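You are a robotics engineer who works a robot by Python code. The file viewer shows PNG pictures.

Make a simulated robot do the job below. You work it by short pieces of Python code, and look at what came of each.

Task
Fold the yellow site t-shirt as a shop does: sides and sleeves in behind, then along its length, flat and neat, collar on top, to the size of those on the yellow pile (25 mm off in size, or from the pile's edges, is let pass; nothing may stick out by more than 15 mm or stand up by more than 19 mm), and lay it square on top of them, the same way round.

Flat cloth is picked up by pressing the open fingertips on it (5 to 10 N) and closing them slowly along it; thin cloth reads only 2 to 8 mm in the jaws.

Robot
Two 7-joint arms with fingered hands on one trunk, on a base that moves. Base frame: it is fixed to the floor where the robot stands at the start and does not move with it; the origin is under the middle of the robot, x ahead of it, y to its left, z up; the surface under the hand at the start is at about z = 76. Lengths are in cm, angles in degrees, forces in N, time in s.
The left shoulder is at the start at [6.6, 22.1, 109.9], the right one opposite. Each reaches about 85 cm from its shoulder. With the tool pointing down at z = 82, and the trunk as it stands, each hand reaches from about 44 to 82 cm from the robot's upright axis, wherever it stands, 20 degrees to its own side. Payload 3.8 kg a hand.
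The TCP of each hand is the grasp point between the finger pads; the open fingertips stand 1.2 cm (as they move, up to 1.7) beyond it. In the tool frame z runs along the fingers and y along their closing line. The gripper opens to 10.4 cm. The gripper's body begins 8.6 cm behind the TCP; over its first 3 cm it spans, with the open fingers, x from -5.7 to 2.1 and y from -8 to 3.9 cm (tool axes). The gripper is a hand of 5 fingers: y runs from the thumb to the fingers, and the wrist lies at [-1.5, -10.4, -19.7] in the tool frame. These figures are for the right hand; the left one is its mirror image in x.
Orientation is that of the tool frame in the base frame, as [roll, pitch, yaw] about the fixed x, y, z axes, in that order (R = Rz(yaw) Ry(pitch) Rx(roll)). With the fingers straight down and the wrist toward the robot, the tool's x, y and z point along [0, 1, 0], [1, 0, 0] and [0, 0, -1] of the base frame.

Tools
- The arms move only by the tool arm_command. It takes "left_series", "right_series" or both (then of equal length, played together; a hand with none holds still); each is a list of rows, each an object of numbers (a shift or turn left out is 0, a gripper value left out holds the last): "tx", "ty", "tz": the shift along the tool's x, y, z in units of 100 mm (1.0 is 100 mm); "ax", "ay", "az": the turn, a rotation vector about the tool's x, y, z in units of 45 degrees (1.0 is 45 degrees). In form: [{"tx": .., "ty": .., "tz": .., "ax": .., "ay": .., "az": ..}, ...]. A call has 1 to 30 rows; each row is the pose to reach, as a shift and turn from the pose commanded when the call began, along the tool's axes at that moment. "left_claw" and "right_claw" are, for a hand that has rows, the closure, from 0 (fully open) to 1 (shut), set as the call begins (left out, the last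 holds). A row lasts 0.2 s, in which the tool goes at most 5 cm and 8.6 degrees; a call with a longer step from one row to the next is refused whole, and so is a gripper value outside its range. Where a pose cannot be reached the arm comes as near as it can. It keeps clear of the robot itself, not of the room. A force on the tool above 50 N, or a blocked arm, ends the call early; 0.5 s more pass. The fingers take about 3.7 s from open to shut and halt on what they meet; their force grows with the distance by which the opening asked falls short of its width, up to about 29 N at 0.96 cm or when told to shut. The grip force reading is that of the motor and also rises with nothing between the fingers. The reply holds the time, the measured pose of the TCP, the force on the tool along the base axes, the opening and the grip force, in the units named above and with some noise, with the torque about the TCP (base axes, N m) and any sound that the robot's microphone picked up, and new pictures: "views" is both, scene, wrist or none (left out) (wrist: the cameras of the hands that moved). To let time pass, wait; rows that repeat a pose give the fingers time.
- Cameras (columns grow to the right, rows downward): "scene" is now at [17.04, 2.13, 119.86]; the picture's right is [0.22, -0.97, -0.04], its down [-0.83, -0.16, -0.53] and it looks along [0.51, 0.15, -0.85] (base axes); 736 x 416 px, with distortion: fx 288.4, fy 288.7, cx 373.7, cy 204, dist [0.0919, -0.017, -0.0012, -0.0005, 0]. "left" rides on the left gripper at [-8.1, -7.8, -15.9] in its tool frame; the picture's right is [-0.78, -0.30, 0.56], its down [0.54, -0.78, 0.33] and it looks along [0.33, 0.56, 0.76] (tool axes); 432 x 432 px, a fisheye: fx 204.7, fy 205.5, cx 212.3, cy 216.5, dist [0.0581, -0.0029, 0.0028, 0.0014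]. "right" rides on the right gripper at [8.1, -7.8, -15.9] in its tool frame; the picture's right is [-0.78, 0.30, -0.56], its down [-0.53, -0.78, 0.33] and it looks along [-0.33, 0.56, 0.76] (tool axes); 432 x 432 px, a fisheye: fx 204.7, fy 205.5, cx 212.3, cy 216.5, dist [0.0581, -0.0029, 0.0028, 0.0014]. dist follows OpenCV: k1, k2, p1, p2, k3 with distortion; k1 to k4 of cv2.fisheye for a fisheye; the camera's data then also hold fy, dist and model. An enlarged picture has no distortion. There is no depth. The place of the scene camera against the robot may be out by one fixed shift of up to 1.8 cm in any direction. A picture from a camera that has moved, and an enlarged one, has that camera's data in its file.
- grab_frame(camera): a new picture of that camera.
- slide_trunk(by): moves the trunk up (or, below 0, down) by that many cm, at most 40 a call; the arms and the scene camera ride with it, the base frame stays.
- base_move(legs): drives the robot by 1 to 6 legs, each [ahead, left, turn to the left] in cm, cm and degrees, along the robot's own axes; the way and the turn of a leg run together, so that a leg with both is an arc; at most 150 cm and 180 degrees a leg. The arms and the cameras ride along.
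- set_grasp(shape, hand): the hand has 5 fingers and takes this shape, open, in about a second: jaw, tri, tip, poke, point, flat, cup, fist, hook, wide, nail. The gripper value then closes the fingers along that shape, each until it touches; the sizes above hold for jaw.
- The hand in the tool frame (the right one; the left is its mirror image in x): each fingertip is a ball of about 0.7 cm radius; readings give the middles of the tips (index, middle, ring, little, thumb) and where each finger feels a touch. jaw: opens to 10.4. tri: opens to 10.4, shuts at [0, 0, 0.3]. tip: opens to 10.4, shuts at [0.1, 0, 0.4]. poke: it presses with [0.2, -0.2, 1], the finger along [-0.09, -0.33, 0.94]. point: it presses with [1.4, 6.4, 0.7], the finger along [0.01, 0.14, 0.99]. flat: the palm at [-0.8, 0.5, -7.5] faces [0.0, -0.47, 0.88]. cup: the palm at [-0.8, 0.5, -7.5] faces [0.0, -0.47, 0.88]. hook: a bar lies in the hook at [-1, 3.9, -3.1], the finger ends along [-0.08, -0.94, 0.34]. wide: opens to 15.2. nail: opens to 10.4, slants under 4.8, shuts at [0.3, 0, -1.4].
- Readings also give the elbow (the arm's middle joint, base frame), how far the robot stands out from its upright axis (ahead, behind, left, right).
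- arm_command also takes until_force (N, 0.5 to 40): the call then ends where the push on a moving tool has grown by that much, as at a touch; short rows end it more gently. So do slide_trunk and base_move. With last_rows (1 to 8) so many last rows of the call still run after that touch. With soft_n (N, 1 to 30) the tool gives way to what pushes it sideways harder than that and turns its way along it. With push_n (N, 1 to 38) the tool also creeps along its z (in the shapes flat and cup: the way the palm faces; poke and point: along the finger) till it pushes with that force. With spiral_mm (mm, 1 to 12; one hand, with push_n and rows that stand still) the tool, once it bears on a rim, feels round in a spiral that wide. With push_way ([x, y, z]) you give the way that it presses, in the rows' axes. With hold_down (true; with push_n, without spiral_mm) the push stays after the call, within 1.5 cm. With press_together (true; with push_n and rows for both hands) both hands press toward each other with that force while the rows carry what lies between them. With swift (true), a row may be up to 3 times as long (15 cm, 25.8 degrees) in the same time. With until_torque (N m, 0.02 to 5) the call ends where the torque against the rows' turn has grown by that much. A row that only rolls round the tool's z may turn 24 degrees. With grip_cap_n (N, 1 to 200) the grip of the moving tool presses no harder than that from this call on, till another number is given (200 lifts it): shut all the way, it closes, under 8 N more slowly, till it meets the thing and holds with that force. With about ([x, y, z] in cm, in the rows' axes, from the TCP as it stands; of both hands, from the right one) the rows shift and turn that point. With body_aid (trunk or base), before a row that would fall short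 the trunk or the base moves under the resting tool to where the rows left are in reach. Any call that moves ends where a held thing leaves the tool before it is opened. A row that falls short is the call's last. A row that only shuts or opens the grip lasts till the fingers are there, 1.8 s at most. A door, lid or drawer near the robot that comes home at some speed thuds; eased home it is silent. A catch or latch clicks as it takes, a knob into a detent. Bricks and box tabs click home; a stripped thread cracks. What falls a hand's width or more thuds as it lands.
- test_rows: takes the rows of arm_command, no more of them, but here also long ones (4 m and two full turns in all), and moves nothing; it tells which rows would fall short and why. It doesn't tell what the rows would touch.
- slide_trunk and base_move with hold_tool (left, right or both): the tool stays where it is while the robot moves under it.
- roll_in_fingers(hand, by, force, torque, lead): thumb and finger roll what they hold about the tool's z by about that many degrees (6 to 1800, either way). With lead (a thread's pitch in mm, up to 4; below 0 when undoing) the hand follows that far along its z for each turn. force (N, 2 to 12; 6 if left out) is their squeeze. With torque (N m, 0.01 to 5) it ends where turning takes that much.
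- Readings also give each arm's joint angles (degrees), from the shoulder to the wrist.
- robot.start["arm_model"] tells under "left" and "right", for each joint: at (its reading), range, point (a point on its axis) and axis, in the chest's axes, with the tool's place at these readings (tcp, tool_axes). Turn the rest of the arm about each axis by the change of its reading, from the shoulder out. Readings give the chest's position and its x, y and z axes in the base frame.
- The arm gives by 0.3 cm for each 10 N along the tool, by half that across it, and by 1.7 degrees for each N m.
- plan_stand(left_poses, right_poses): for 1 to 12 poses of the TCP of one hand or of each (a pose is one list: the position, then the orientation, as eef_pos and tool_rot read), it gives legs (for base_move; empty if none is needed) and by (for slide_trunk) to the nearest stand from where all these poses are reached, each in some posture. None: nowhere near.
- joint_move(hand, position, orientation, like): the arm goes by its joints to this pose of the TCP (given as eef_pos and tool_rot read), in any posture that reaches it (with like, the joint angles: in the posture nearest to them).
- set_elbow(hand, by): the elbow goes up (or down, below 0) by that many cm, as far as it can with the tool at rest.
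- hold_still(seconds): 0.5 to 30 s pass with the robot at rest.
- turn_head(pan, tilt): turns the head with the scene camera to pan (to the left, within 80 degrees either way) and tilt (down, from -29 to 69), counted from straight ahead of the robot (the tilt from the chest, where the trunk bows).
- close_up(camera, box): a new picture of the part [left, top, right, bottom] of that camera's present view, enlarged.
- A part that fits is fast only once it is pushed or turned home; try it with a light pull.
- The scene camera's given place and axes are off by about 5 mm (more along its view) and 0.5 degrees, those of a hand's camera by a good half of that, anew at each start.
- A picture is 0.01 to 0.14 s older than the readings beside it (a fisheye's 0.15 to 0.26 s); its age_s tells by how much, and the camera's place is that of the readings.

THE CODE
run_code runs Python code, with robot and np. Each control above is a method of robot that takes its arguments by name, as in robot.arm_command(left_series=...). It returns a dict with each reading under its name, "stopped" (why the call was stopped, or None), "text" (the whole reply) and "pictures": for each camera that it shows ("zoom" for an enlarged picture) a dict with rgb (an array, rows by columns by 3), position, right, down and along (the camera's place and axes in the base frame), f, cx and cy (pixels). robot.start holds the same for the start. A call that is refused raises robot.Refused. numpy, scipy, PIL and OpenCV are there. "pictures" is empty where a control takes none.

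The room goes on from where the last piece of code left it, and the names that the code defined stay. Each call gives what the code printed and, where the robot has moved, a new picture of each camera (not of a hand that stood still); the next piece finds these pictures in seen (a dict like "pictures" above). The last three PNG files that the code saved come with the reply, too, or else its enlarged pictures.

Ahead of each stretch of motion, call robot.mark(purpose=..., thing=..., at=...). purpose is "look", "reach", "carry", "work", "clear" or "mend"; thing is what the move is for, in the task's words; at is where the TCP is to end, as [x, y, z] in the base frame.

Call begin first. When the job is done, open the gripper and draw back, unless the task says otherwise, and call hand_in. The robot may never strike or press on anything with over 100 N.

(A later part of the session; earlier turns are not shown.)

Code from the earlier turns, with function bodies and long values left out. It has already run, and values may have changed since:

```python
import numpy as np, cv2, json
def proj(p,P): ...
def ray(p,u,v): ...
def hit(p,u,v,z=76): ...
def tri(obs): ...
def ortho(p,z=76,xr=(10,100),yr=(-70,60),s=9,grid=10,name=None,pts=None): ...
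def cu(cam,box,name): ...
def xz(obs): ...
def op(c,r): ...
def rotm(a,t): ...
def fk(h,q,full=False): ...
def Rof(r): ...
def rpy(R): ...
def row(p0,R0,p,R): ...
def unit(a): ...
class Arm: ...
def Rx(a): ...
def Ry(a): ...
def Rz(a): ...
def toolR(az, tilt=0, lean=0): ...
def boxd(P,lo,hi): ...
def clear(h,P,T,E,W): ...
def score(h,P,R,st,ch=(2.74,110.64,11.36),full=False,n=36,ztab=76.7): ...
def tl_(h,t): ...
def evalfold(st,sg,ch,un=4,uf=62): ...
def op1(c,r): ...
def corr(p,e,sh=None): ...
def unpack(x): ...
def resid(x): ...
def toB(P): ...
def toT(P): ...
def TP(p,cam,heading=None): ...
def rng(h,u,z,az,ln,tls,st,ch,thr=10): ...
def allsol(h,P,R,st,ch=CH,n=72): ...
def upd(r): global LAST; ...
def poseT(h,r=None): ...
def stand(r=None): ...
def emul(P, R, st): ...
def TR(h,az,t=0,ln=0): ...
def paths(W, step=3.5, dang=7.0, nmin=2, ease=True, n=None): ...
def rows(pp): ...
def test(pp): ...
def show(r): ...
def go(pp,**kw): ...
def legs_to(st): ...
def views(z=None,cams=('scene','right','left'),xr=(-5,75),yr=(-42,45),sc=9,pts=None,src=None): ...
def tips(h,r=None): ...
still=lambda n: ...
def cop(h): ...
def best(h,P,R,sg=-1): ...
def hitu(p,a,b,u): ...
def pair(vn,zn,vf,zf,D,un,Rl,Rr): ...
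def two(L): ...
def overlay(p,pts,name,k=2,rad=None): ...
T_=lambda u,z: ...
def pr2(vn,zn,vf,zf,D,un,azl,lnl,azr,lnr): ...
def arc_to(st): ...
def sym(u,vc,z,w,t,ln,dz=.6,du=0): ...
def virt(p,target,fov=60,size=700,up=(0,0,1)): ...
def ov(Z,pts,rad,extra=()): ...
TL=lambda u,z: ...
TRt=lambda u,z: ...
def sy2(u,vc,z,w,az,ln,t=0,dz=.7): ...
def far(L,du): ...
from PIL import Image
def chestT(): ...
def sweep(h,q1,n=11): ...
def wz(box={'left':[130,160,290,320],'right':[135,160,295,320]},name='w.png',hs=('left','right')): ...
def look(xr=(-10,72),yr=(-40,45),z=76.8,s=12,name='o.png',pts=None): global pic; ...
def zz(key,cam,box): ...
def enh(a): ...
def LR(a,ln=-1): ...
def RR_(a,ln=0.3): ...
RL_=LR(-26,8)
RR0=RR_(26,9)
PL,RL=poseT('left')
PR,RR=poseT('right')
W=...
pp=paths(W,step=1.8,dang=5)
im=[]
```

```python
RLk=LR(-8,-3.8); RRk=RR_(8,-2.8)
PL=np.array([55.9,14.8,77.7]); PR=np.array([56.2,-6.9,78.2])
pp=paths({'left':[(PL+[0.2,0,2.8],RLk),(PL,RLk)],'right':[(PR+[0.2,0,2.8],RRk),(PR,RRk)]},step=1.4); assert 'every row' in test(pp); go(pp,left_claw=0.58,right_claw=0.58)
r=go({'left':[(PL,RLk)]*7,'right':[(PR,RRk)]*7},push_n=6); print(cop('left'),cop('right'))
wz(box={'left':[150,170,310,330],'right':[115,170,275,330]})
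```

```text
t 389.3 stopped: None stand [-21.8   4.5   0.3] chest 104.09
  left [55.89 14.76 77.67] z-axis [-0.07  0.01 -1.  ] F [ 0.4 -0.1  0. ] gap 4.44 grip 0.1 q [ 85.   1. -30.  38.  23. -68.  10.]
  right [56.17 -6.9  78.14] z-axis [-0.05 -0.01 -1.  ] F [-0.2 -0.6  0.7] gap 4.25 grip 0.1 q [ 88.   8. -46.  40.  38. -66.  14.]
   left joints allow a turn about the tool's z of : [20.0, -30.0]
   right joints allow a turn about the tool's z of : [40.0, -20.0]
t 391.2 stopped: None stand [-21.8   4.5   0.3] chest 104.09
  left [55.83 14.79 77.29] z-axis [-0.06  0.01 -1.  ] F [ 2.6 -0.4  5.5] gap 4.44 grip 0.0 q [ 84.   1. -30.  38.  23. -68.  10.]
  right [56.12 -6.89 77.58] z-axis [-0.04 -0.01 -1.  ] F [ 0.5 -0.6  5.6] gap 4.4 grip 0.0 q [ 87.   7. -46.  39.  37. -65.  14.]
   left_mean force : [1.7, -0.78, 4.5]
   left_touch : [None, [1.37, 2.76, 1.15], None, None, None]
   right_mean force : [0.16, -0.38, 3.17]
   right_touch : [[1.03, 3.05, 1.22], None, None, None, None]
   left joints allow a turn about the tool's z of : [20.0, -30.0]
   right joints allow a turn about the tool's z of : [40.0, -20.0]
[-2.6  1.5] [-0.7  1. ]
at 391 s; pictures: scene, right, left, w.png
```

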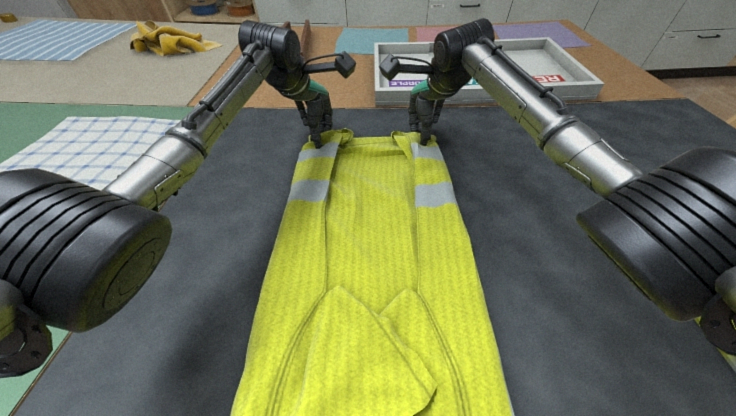

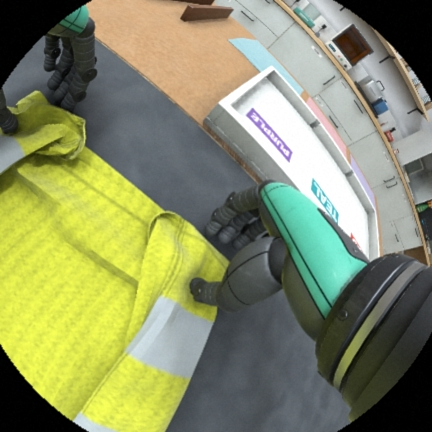

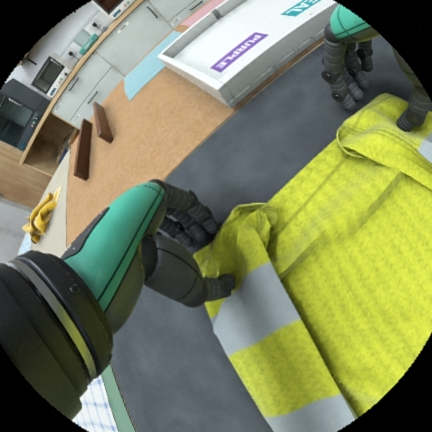

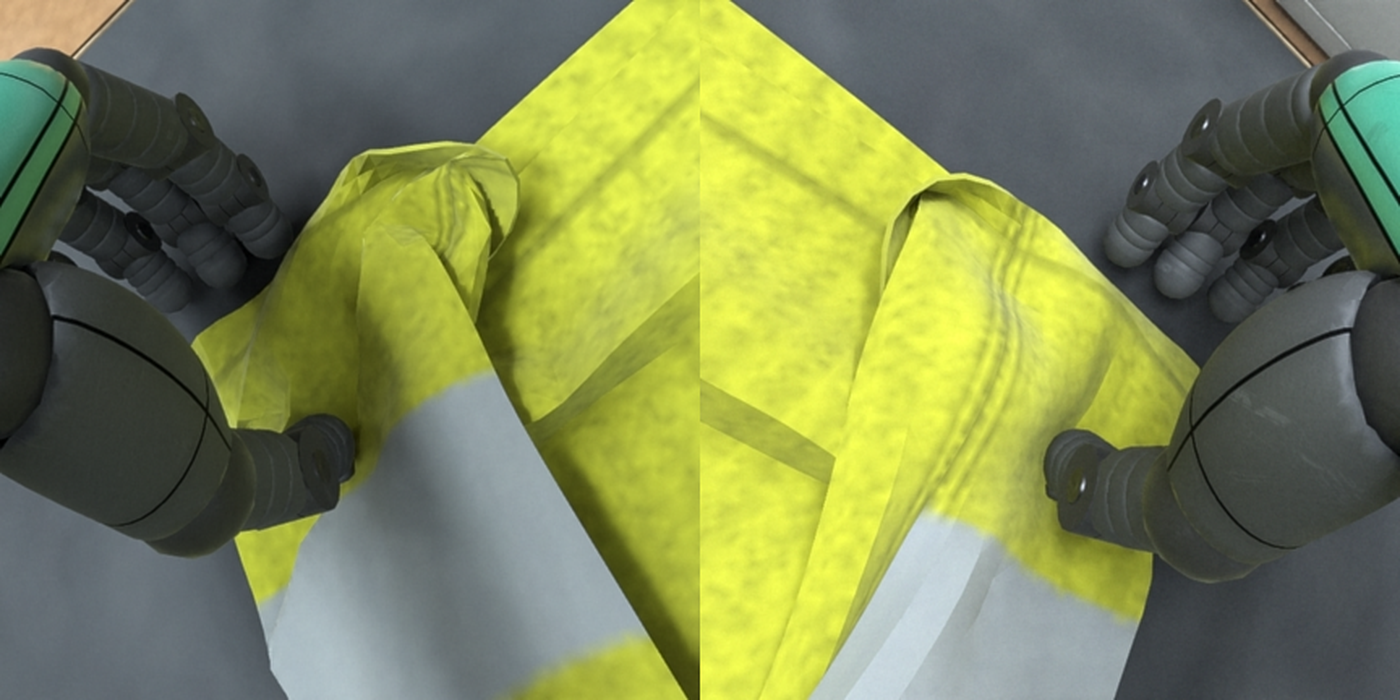

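```python
PL=np.array([55.85,14.8,77.28]); PR=np.array([56.15,-6.9,77.58]); N=15
f=lambda i:min(1,i/12); g=lambda i:min(1,i/5)
pp={'left':[(PL+[-1.3*f(i),0.15*f(i),0],LR(-8,-3.8-3*g(i)-2*f(i))) for i in range(1,N+1)],'right':[(PR+[-1.3*f(i),-0.15*f(i),0],RR_(8,-2.8-1.5*g(i)-2.5*f(i))) for i in range(1,N+1)]}
print(test(pp)); assert 'every row' in test(pp)
r=go(pp,push_n=6,left_claw=1,right_claw=1,grip_cap_n=6)
wz(box={'left':[150,170,310,330],'right':[115,170,275,330]},name='w0.png')
robot.mark(purpose='work',thing='yellow t-shirt, folded along its length',at=toB(np.array([-3,15,80])).tolist())
W={'left':[((54.9,14.95,78.8),LR(-8,-5)),((56.5,15.1,80.5),LR(-8,6))],'right':[((55.2,-7.05,79.2),RR_(8,-4)),((56.7,-7.2,80.9),RR_(8,7))]}
pp=paths(W,step=1.0,dang=3.5); assert 'every row' in test(pp); go(pp,grip_cap_n=10)
wz(box={'left':[100,110,390,400],'right':[35,110,325,400]})
cu('scene',[240,90,500,237],'b.png');
```

```text
every row is in reach
t 394.5 stopped: None stand [-21.8   4.5   0.3] chest 104.08
  left [54.58 14.86 77.4 ] z-axis [-0.15  0.02 -0.99] F [ 3.2 -1.2  5.9] gap 0.0 grip 6.0 q [ 86.   0. -30.  34.  24. -72.   9.]
  right [54.98 -7.04 77.63] z-axis [-0.12 -0.01 -0.99] F [ 2.2 -0.6  6.2] gap 0.0 grip 6.4 q [ 88.   6. -45.  37.  39. -69.  12.]
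   left_mean force : [2.62, -1.91, 6.08]
   right_mean force : [2.42, -0.47, 5.62]
   left joints allow a turn about the tool's z of : [20.0, -30.0]
   right joints allow a turn about the tool's z of : [40.0, -20.0]
t 396.3 stopped: None stand [-21.8   4.5   0.3] chest 104.08
  left [56.42 15.18 80.02] z-axis [ 0.09 -0.02 -1.  ] F [-0.3 -0.3 -0.5] gap 0.0 grip 10.2 q [ 77.   6. -29.  55.  21. -67.  13.]
  right [56.58 -7.29 80.51] z-axis [ 0.12  0.01 -0.99] F [-0.5 -0.2  0.5] gap 0.0 grip 10.5 q [ 82.  14. -45.  57.  33. -63.  20.]
   left joints allow a turn about the tool's z of : [40.0, -50.0]
   right joints allow a turn about the tool's z of : [60.0, -40.0]
at 397 s; pictures: scene, right, left, w0.png, w.png, b.png
```

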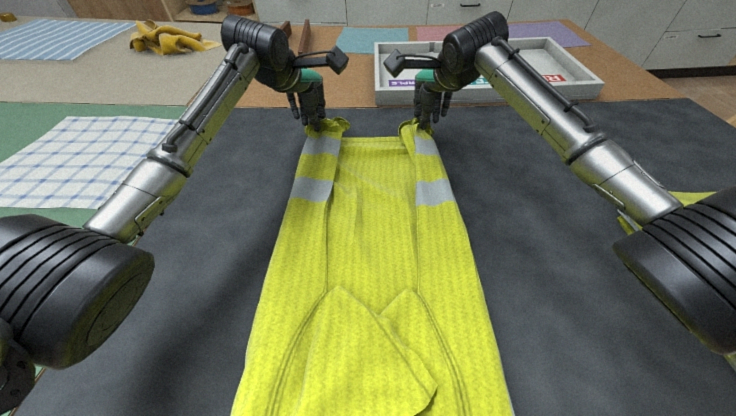

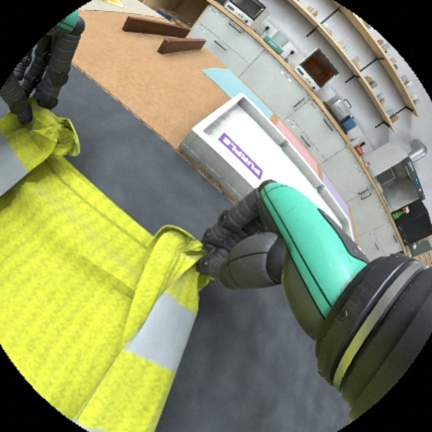

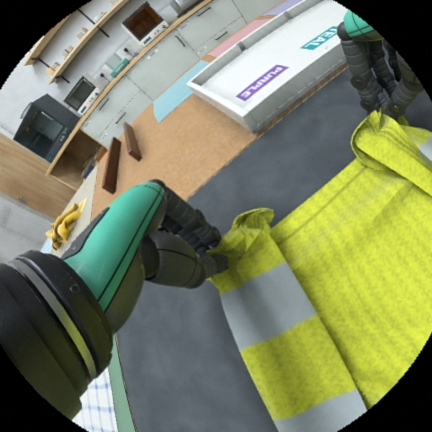

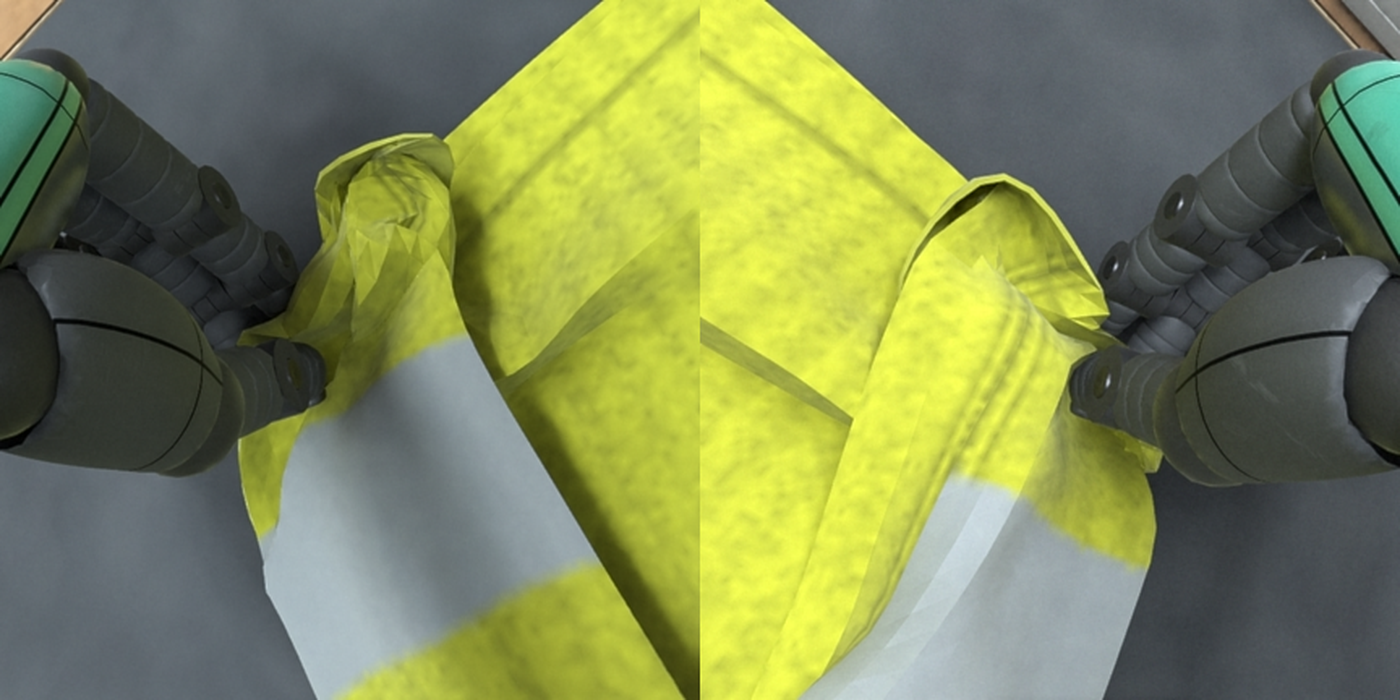

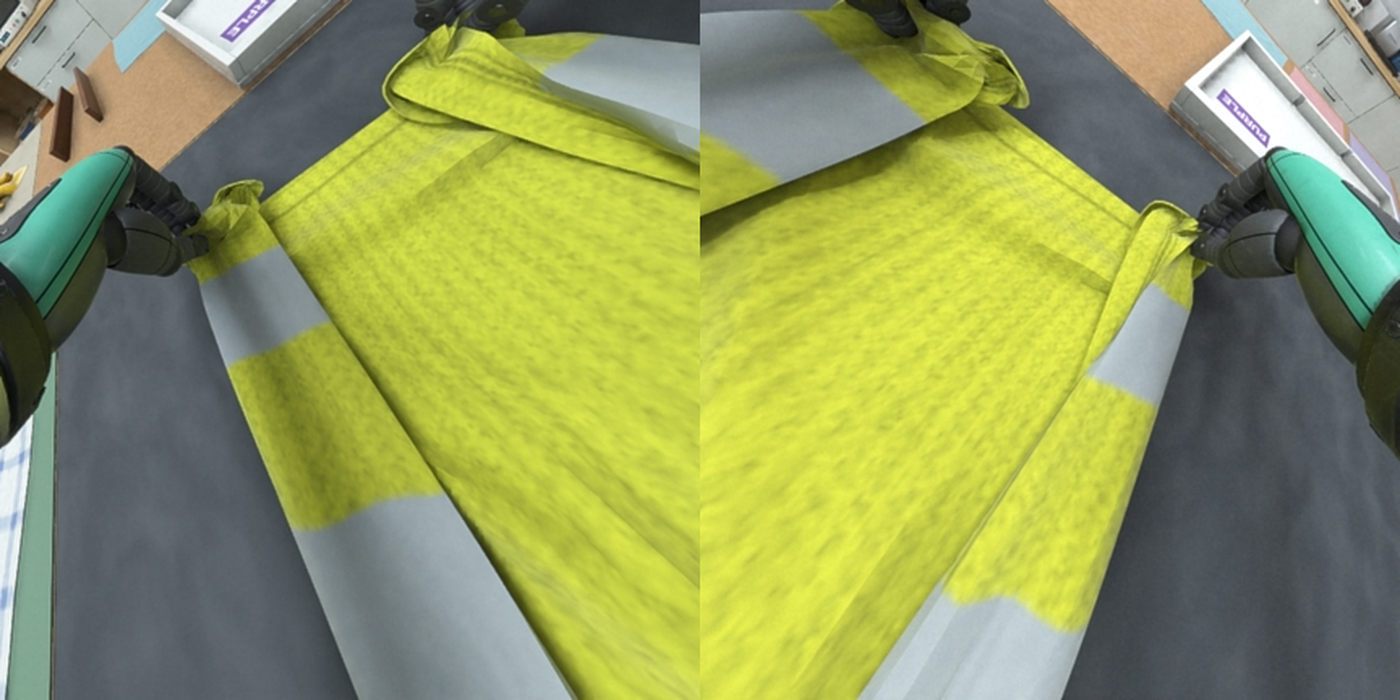

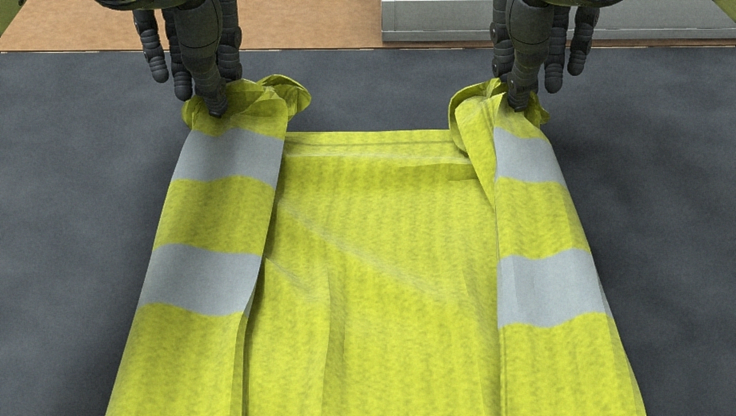

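```python
robot.mark(purpose='mend',thing='hem of the yellow t-shirt, all layers',at=toB(np.array([55,14.8,77.3])).tolist())
RLk=LR(-8,-2); RRk=RR_(8,-1)
W={'left':[((53.5,14.8,79.3),LR(-8,1)),((51.6,14.5,78.2),RLk)],'right':[((53.7,-6.9,79.8),RR_(8,2)),((51.9,-6.6,78.6),RRk)]}
pp=paths(W,step=1.2,dang=4); assert 'every row' in test(pp); go(pp)
PL=np.array([51.6,14.5,78.2]); PR=np.array([51.9,-6.6,78.6])
pp={'left':[(PL+[0.3*min(i,7),0,0.1*i],RLk) for i in range(1,9)],'right':[(PR+[0.3*min(i,7),0,0.1*i],RRk) for i in range(1,9)]}
assert 'every row' in test(pp); go(pp,left_claw=0.55,right_claw=0.55)
pp=paths({'left':[((55,14.5,80),RLk)],'right':[((55.3,-6.6,80.4),RRk)]},step=0.8); go(pp)
wz(box={'left':[150,170,330,350],'right':[95,170,275,350]})
im=[]
for h,yr,z in(('left',(2,24),76.2),('right',(-16,6),76.7)):
    p=TP(robot.grab_frame(camera=h)['pictures'][h],h); im.append(np.array(ortho(p,z=z,xr=(42,66),yr=yr,s=34,grid=2,pts=tips(h))))
Image.fromarray(np.hstack(im)).save('c.png')
cu('scene',[240,90,500,237],'b.png');
```

```text
t 398.3 stopped: None stand [-21.8   4.5   0.3] chest 104.09
  left [51.71 14.53 78.19] z-axis [-0.03  0.01 -1.  ] F [ 1.4 -0.5  0.9] gap 0.0 grip 9.8 q [ 72.   8. -30.  64.  21. -78.  16.]
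  right [51.94 -6.61 78.59] z-axis [-0.01  0.   -1.  ] F [ 0.5 -0.5  1.5] gap 0.0 grip 10.1 q [ 78.  17. -45.  65.  35. -73.  23.]
   left joints allow a turn about the tool's z of : [50.0, -60.0]
   right joints allow a turn about the tool's z of : [70.0, -50.0]
t 400.4 stopped: None stand [-21.8   4.5   0.3] chest 104.08
  left [53.67 14.51 79.04] z-axis [-0.03  0.   -1.  ] F [ 0.5 -0.4 -0.5] gap 4.69 grip 0.1 q [ 77.   5. -29.  55.  22. -75.  13.]
  right [53.97 -6.56 79.37] z-axis [-0.02 -0.   -1.  ] F [-0.  -0.4  0.2] gap 4.57 grip 0.1 q [ 82.  13. -44.  56.  35. -71.  19.]
   left joints allow a turn about the tool's z of : [40.0, -50.0]
   right joints allow a turn about the tool's z of : [60.0, -40.0]
t 401.7 stopped: None stand [-21.8   4.5   0.3] chest 104.08
  left [54.99 14.44 79.94] z-axis [-0.04  0.   -1.  ] F [ 0.7 -0.4 -0.4] gap 4.69 grip 0.2 q [ 81.   3. -29.  49.  22. -73.  12.]
  right [55.32 -6.57 80.38] z-axis [-0.02 -0.   -1.  ] F [-0.2 -0.3  0.6] gap 4.57 grip 0.0 q [ 85.  11. -44.  50.  35. -70.  18.]
   left joints allow a turn about the tool's z of : [30.0, -50.0]
   right joints allow a turn about the tool's z of : [50.0, -30.0]
at 402 s; pictures: scene, right, left, w.png, c.png, b.png
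```

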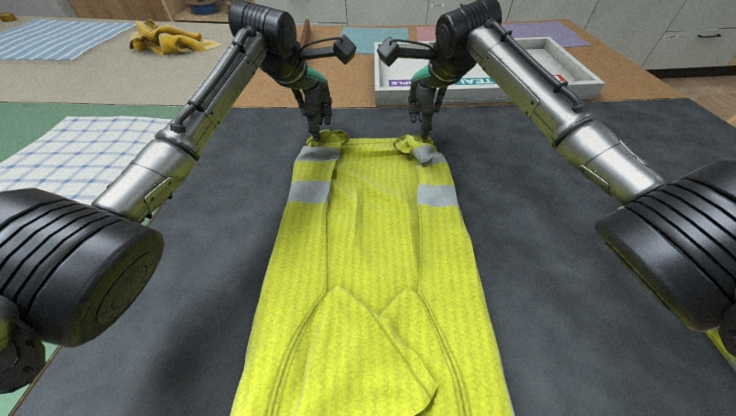

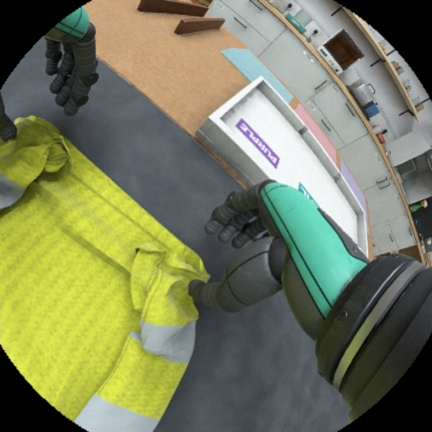

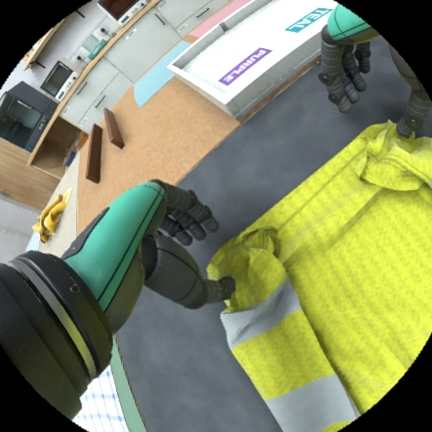

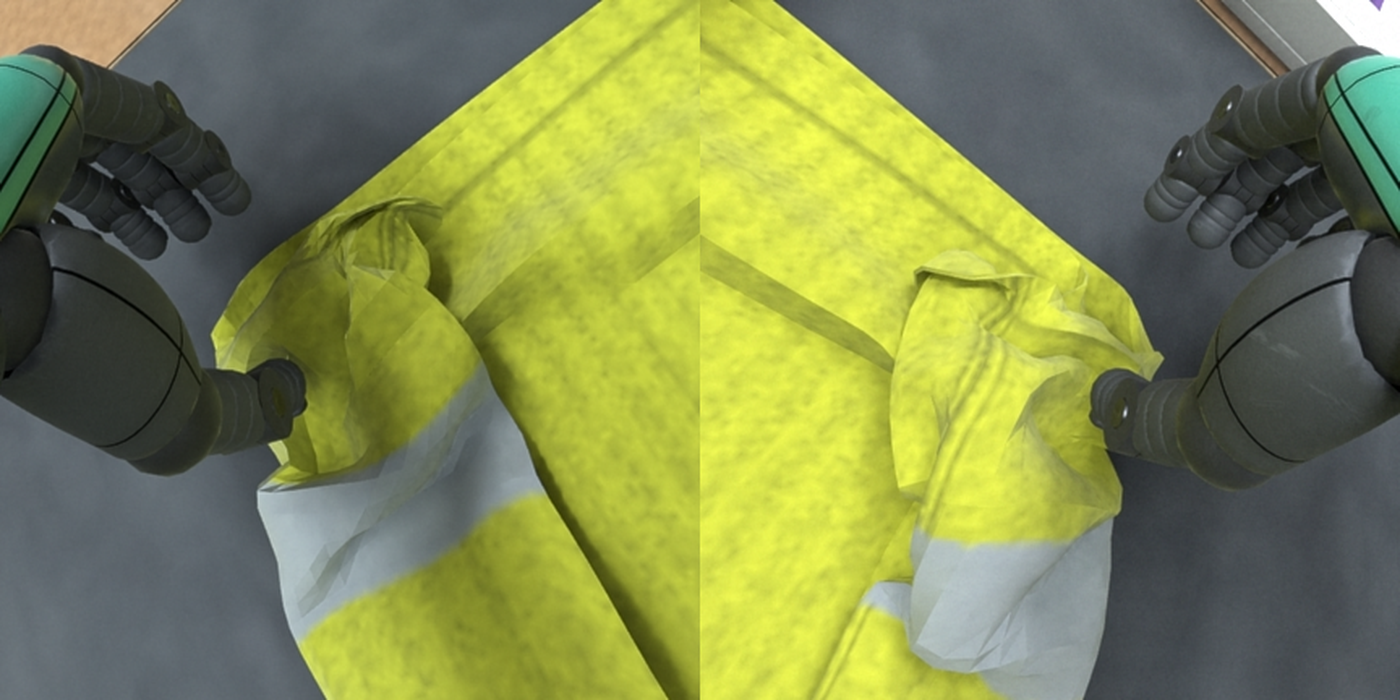

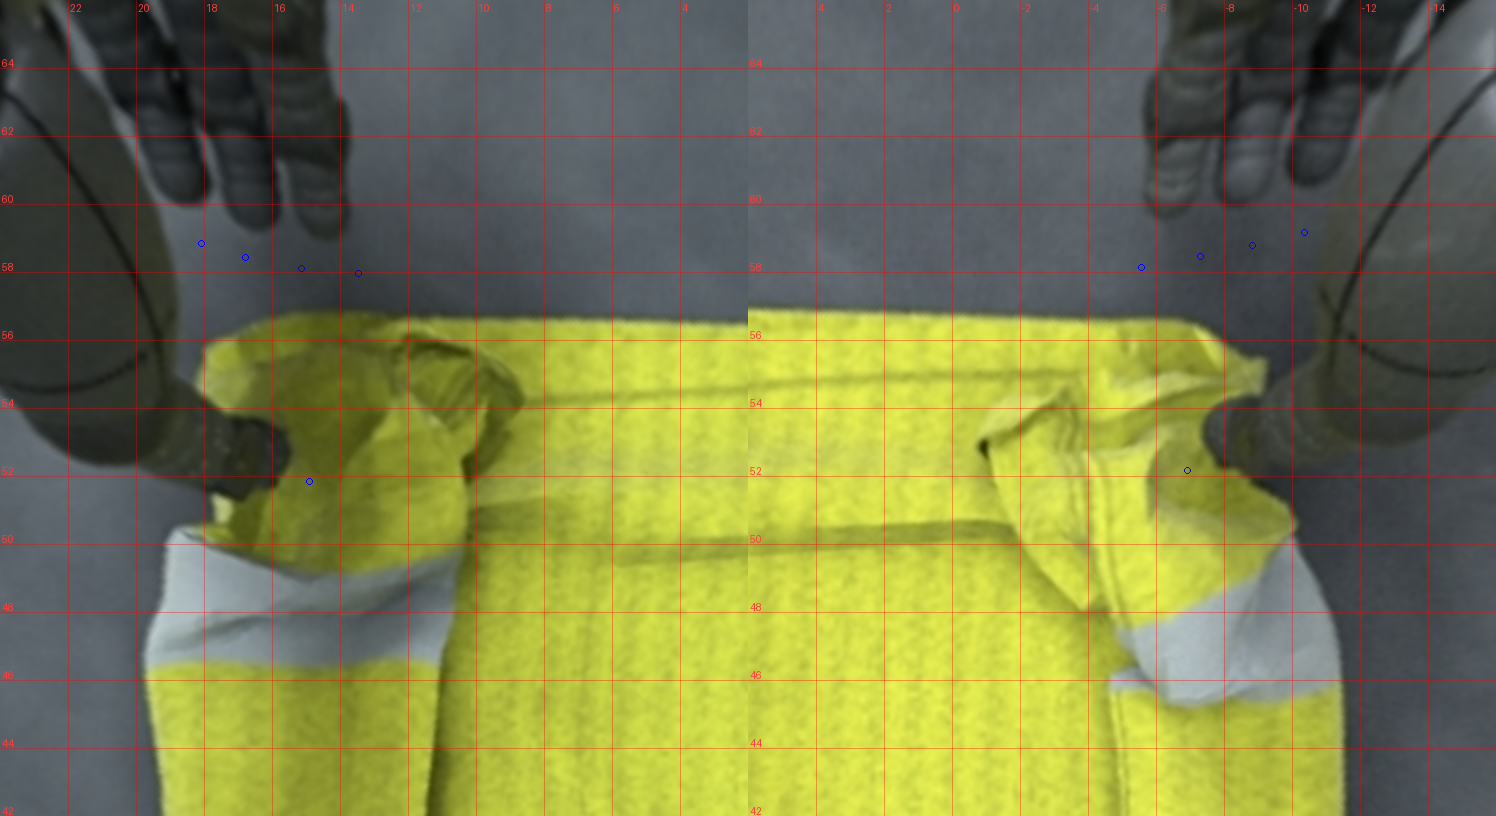

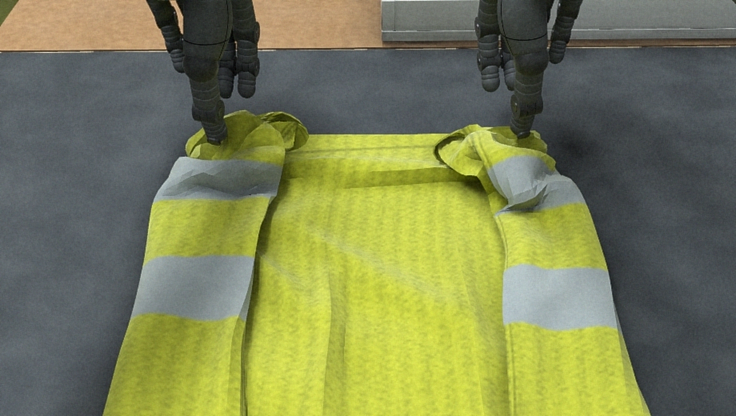

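```python
RLk=LR(-8,-6); RRk=RR_(8,-5)
PL=np.array([54.4,14.4,77.8]); PR=np.array([54.4,-6.2,78.2])
pp=paths({'left':[(PL,RLk)],'right':[(PR,RRk)]},step=0.9,dang=3); assert 'every row' in test(pp); go(pp,left_claw=0.57,right_claw=0.57)
r=go({'left':[(PL,RLk)]*6,'right':[(PR,RRk)]*6},push_n=6); print(cop('left'),cop('right'))
wz(box={'left':[150,170,310,330],'right':[115,170,275,330]})
```

```text
t 403.0 stopped: None stand [-21.8   4.5   0.3] chest 104.08
  left [54.41 14.48 77.78] z-axis [-0.1   0.02 -0.99] F [ 0.3 -0.6 -0.3] gap 4.49 grip 0.1 q [ 82.   2. -30.  43.  22. -73.  11.]
  right [54.37 -6.23 78.19] z-axis [-0.09 -0.01 -1.  ] F [ 0.2 -0.7  1. ] gap 4.49 grip 0.1 q [ 85.   9. -44.  46.  36. -71.  16.]
   left joints allow a turn about the tool's z of : [30.0, -40.0]
   right joints allow a turn about the tool's z of : [40.0, -30.0]
t 404.8 stopped: None stand [-21.8   4.5   0.3] chest 104.11
  left [54.37 14.46 77.34] z-axis [-0.09  0.01 -1.  ] F [1.8 0.6 5.7] gap 4.49 grip 0.0 q [ 81.   2. -29.  44.  22. -72.  11.]
  right [54.26 -6.12 77.72] z-axis [-0.08 -0.01 -1.  ] F [-0.2 -0.1  4.4] gap 4.44 grip 0.0 q [ 85.   9. -44.  46.  36. -70.  16.]
   left_mean force : [1.25, 0.2, 3.82]
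   left_touch : [[-0.99, 3.13, 1.27], [1.32, 2.8, 1.15], None, None, None]
   right_mean force : [-0.13, -0.43, 2.78]
   right_touch : [[0.99, 3.06, 1.18], None, None, None, None]
   left joints allow a turn about the tool's z of : [30.0, -40.0]
   right joints allow a turn about the tool's z of : [40.0, -30.0]
[2.2 1.7] [-1.1  1.7]
at 405 s; pictures: scene, right, left, w.png
```

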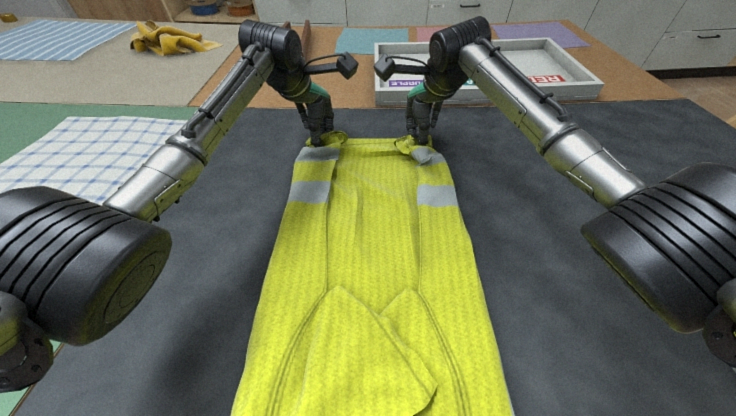

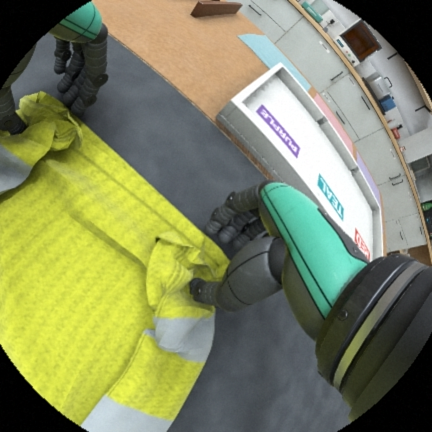

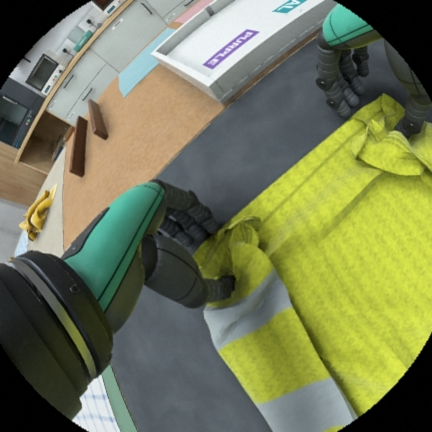

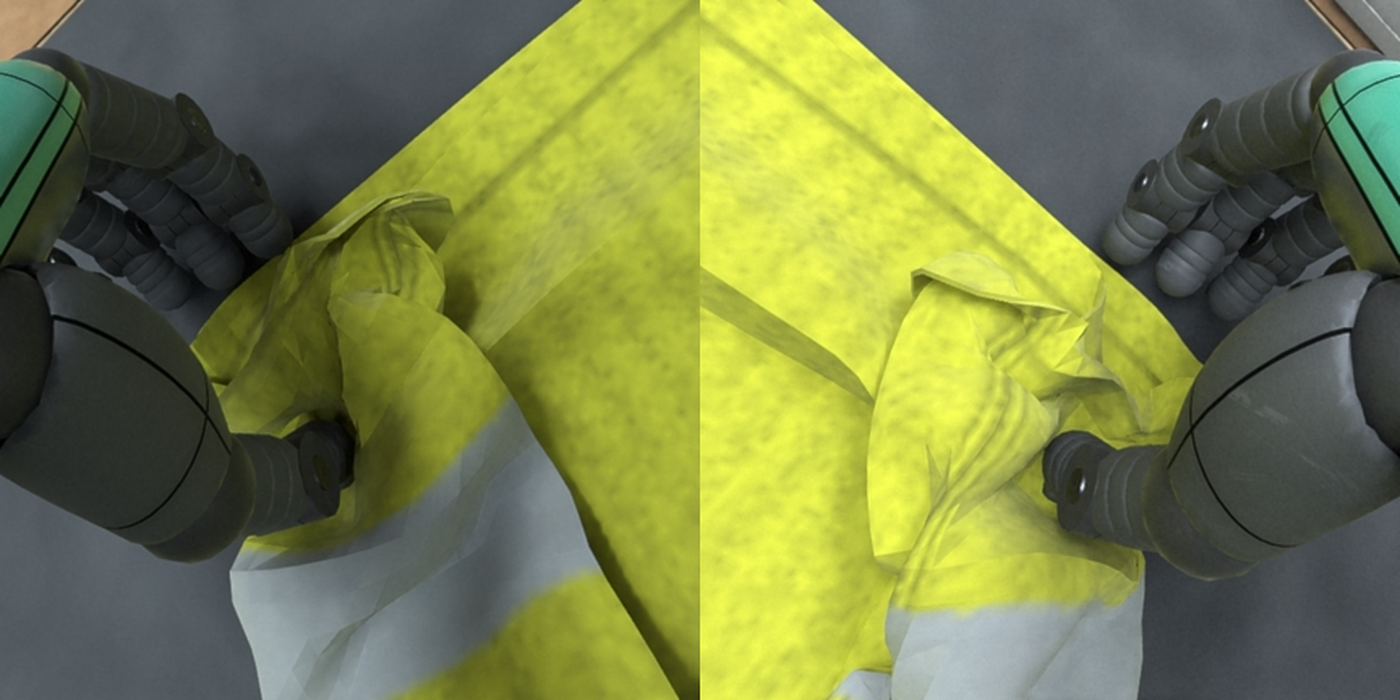

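```python
PL=np.array([54.4,14.45,77.33]); PR=np.array([54.35,-6.15,77.72]); N=15
f=lambda i:min(1,i/12); g=lambda i:min(1,i/3)
pp={'left':[(PL+[-1.7*f(i),0.2*f(i),0],LR(-8,-6-3.5*f(i))) for i in range(1,N+1)],'right':[(PR+[-1.7*f(i),-0.2*f(i),0],RR_(8,-5-1.5*g(i)-3.5*f(i))) for i in range(1,N+1)]}
assert 'every row' in test(pp)
r=go(pp,push_n=7,left_claw=1,right_claw=1,grip_cap_n=6)
wz(box={'left':[150,170,310,330],'right':[115,170,275,330]},name='w0.png')
robot.mark(purpose='work',thing='yellow t-shirt, folded along its length',at=toB(np.array([-3,15,80])).tolist())
W={'left':[((53.0,14.7,78.8),LR(-8,-6)),((55.5,14.9,80.3),LR(-8,6))],'right':[((53.0,-6.4,79.2),RR_(8,-6)),((55.5,-6.6,80.7),RR_(8,7))]}
pp=paths(W,step=1.0,dang=3.5); assert 'every row' in test(pp); go(pp,grip_cap_n=10)
wz(box={'left':[100,110,390,400],'right':[35,110,325,400]})
cu('scene',[240,90,500,237],'b.png');
```

```text
t 408.1 stopped: None stand [-21.8   4.5   0.3] chest 104.1
  left [52.76 14.52 77.33] z-axis [-0.16  0.02 -0.99] F [ 3.7 -1.9  7.1] gap 0.0 grip 6.1 q [ 82.   2. -29.  44.  23. -77.  11.]
  right [52.79 -6.35 77.66] z-axis [-0.17 -0.02 -0.99] F [3.  0.5 5.5] gap 0.0 grip 6.1 q [ 86.   8. -44.  45.  37. -75.  15.]
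   left_mean force : [3.61, -1.83, 5.87]
   right_mean force : [3.25, -0.14, 6.52]
   right_touch : [[0.62, 0.99, 1.26], None, None, None, None]
   left joints allow a turn about the tool's z of : [30.0, -40.0]
   right joints allow a turn about the tool's z of : [40.0, -30.0]
t 410.2 stopped: None stand [-21.8   4.5   0.3] chest 104.08
  left [55.42 14.92 79.83] z-axis [ 0.09 -0.   -1.  ] F [ 0.2 -1.3 -0.3] gap 0.0 grip 9.9 q [ 75.   6. -29.  58.  19. -69.  14.]
  right [55.38 -6.73 80.33] z-axis [ 0.12  0.01 -0.99] F [-0.2  0.3  0.6] gap 0.0 grip 9.8 q [ 79.  15. -43.  61.  31. -65.  21.]
   left joints allow a turn about the tool's z of : [50.0, -60.0]
   right joints allow a turn about the tool's z of : [60.0, -50.0]
at 410 s; pictures: scene, right, left, w0.png, w.png, b.png
```

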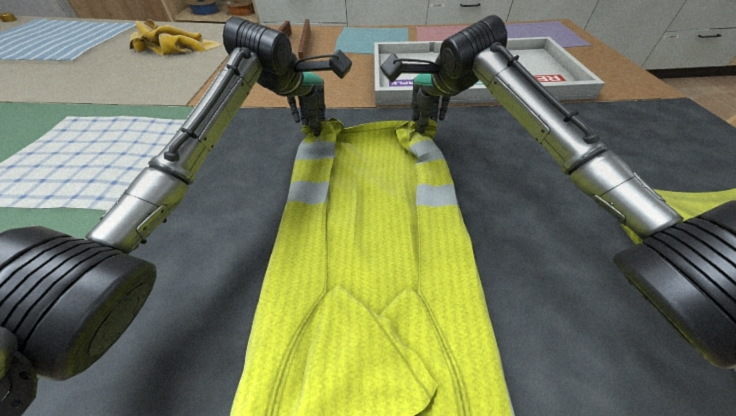

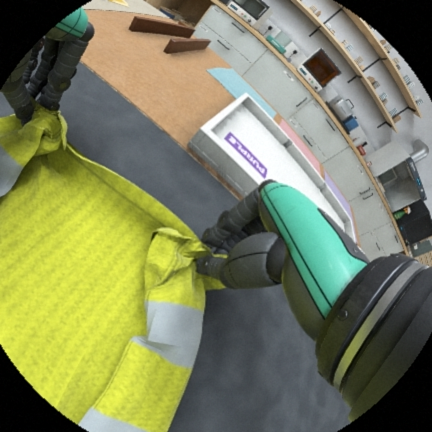

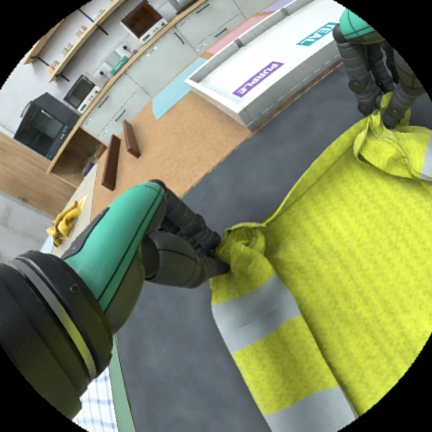

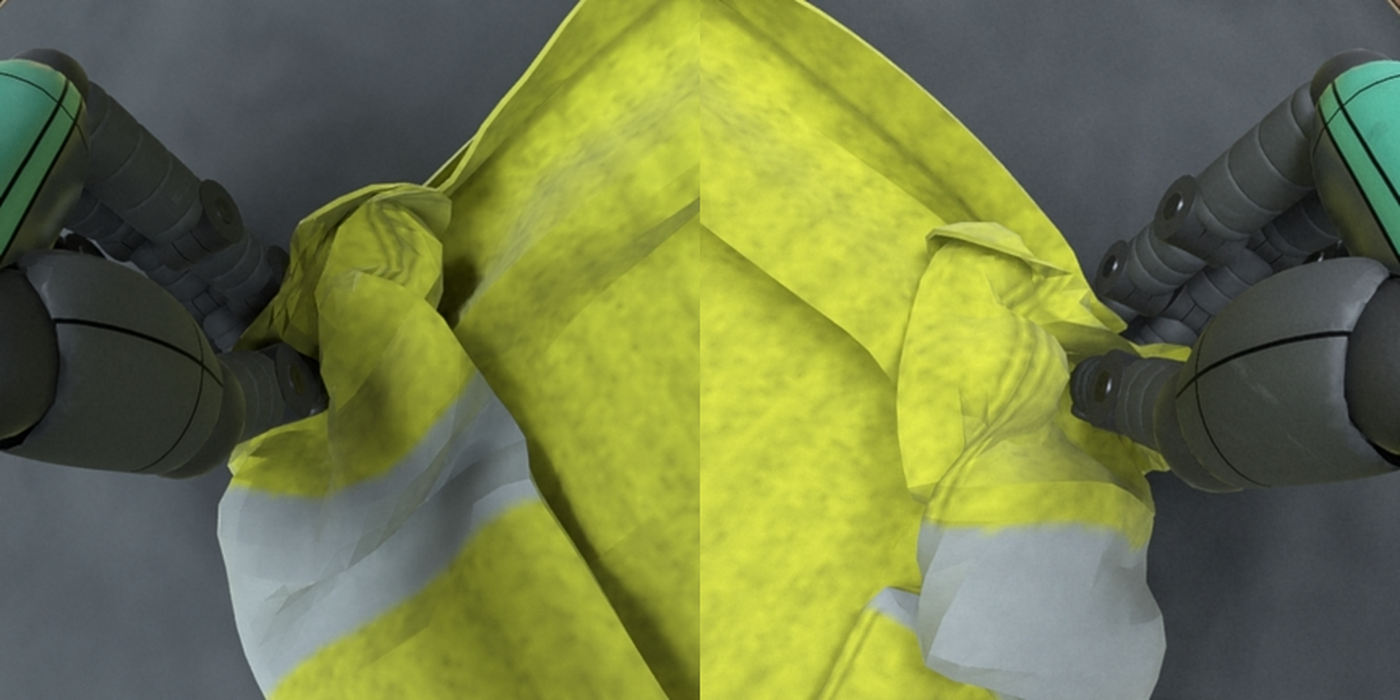

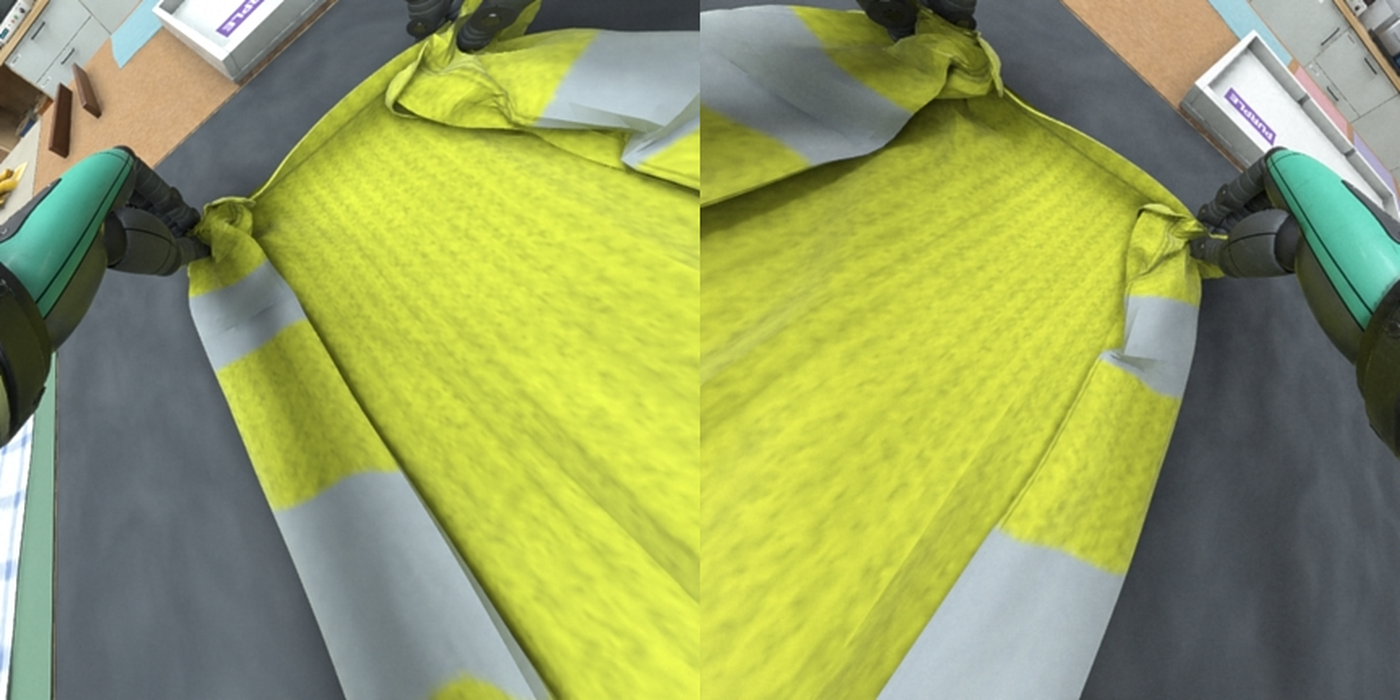

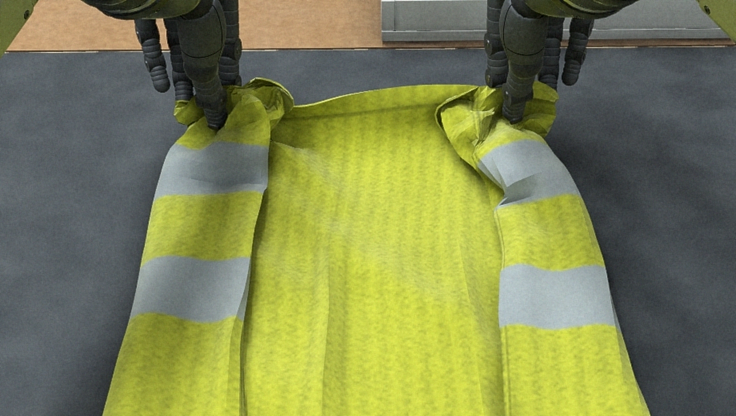

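```python
W={'left':[((59.0,14.8,80.0),LR(-10,20))],'right':[((59.0,-6.7,80.4),RR_(10,21))]}
pp=paths(W,step=0.8,dang=3.5); assert 'every row' in test(pp); go(pp)
look(xr=(8,70),yr=(-25,35),s=16)
cu('scene',[240,90,500,237],'b.png');
```

```text
t 412.1 stopped: None stand [-21.8   4.5   0.3] chest 104.08
  left [58.94 14.87 79.97] z-axis [ 0.34 -0.06 -0.94] F [-0.1 -0.9 -0.5] gap 0.0 grip 10.0 q [ 70.   8. -28.  61.  16. -51.  14.]
  right [59.03 -6.65 80.32] z-axis [ 0.35  0.06 -0.93] F [-0.5 -0.1  0.3] gap 0.0 grip 9.7 q [ 75.  16. -43.  62.  25. -48.  22.]
   left joints allow a turn about the tool's z of : [50.0, -70.0]
   right joints allow a turn about the tool's z of : [70.0, -50.0]
at 412 s; pictures: scene, right, left, o.png, b.png
```

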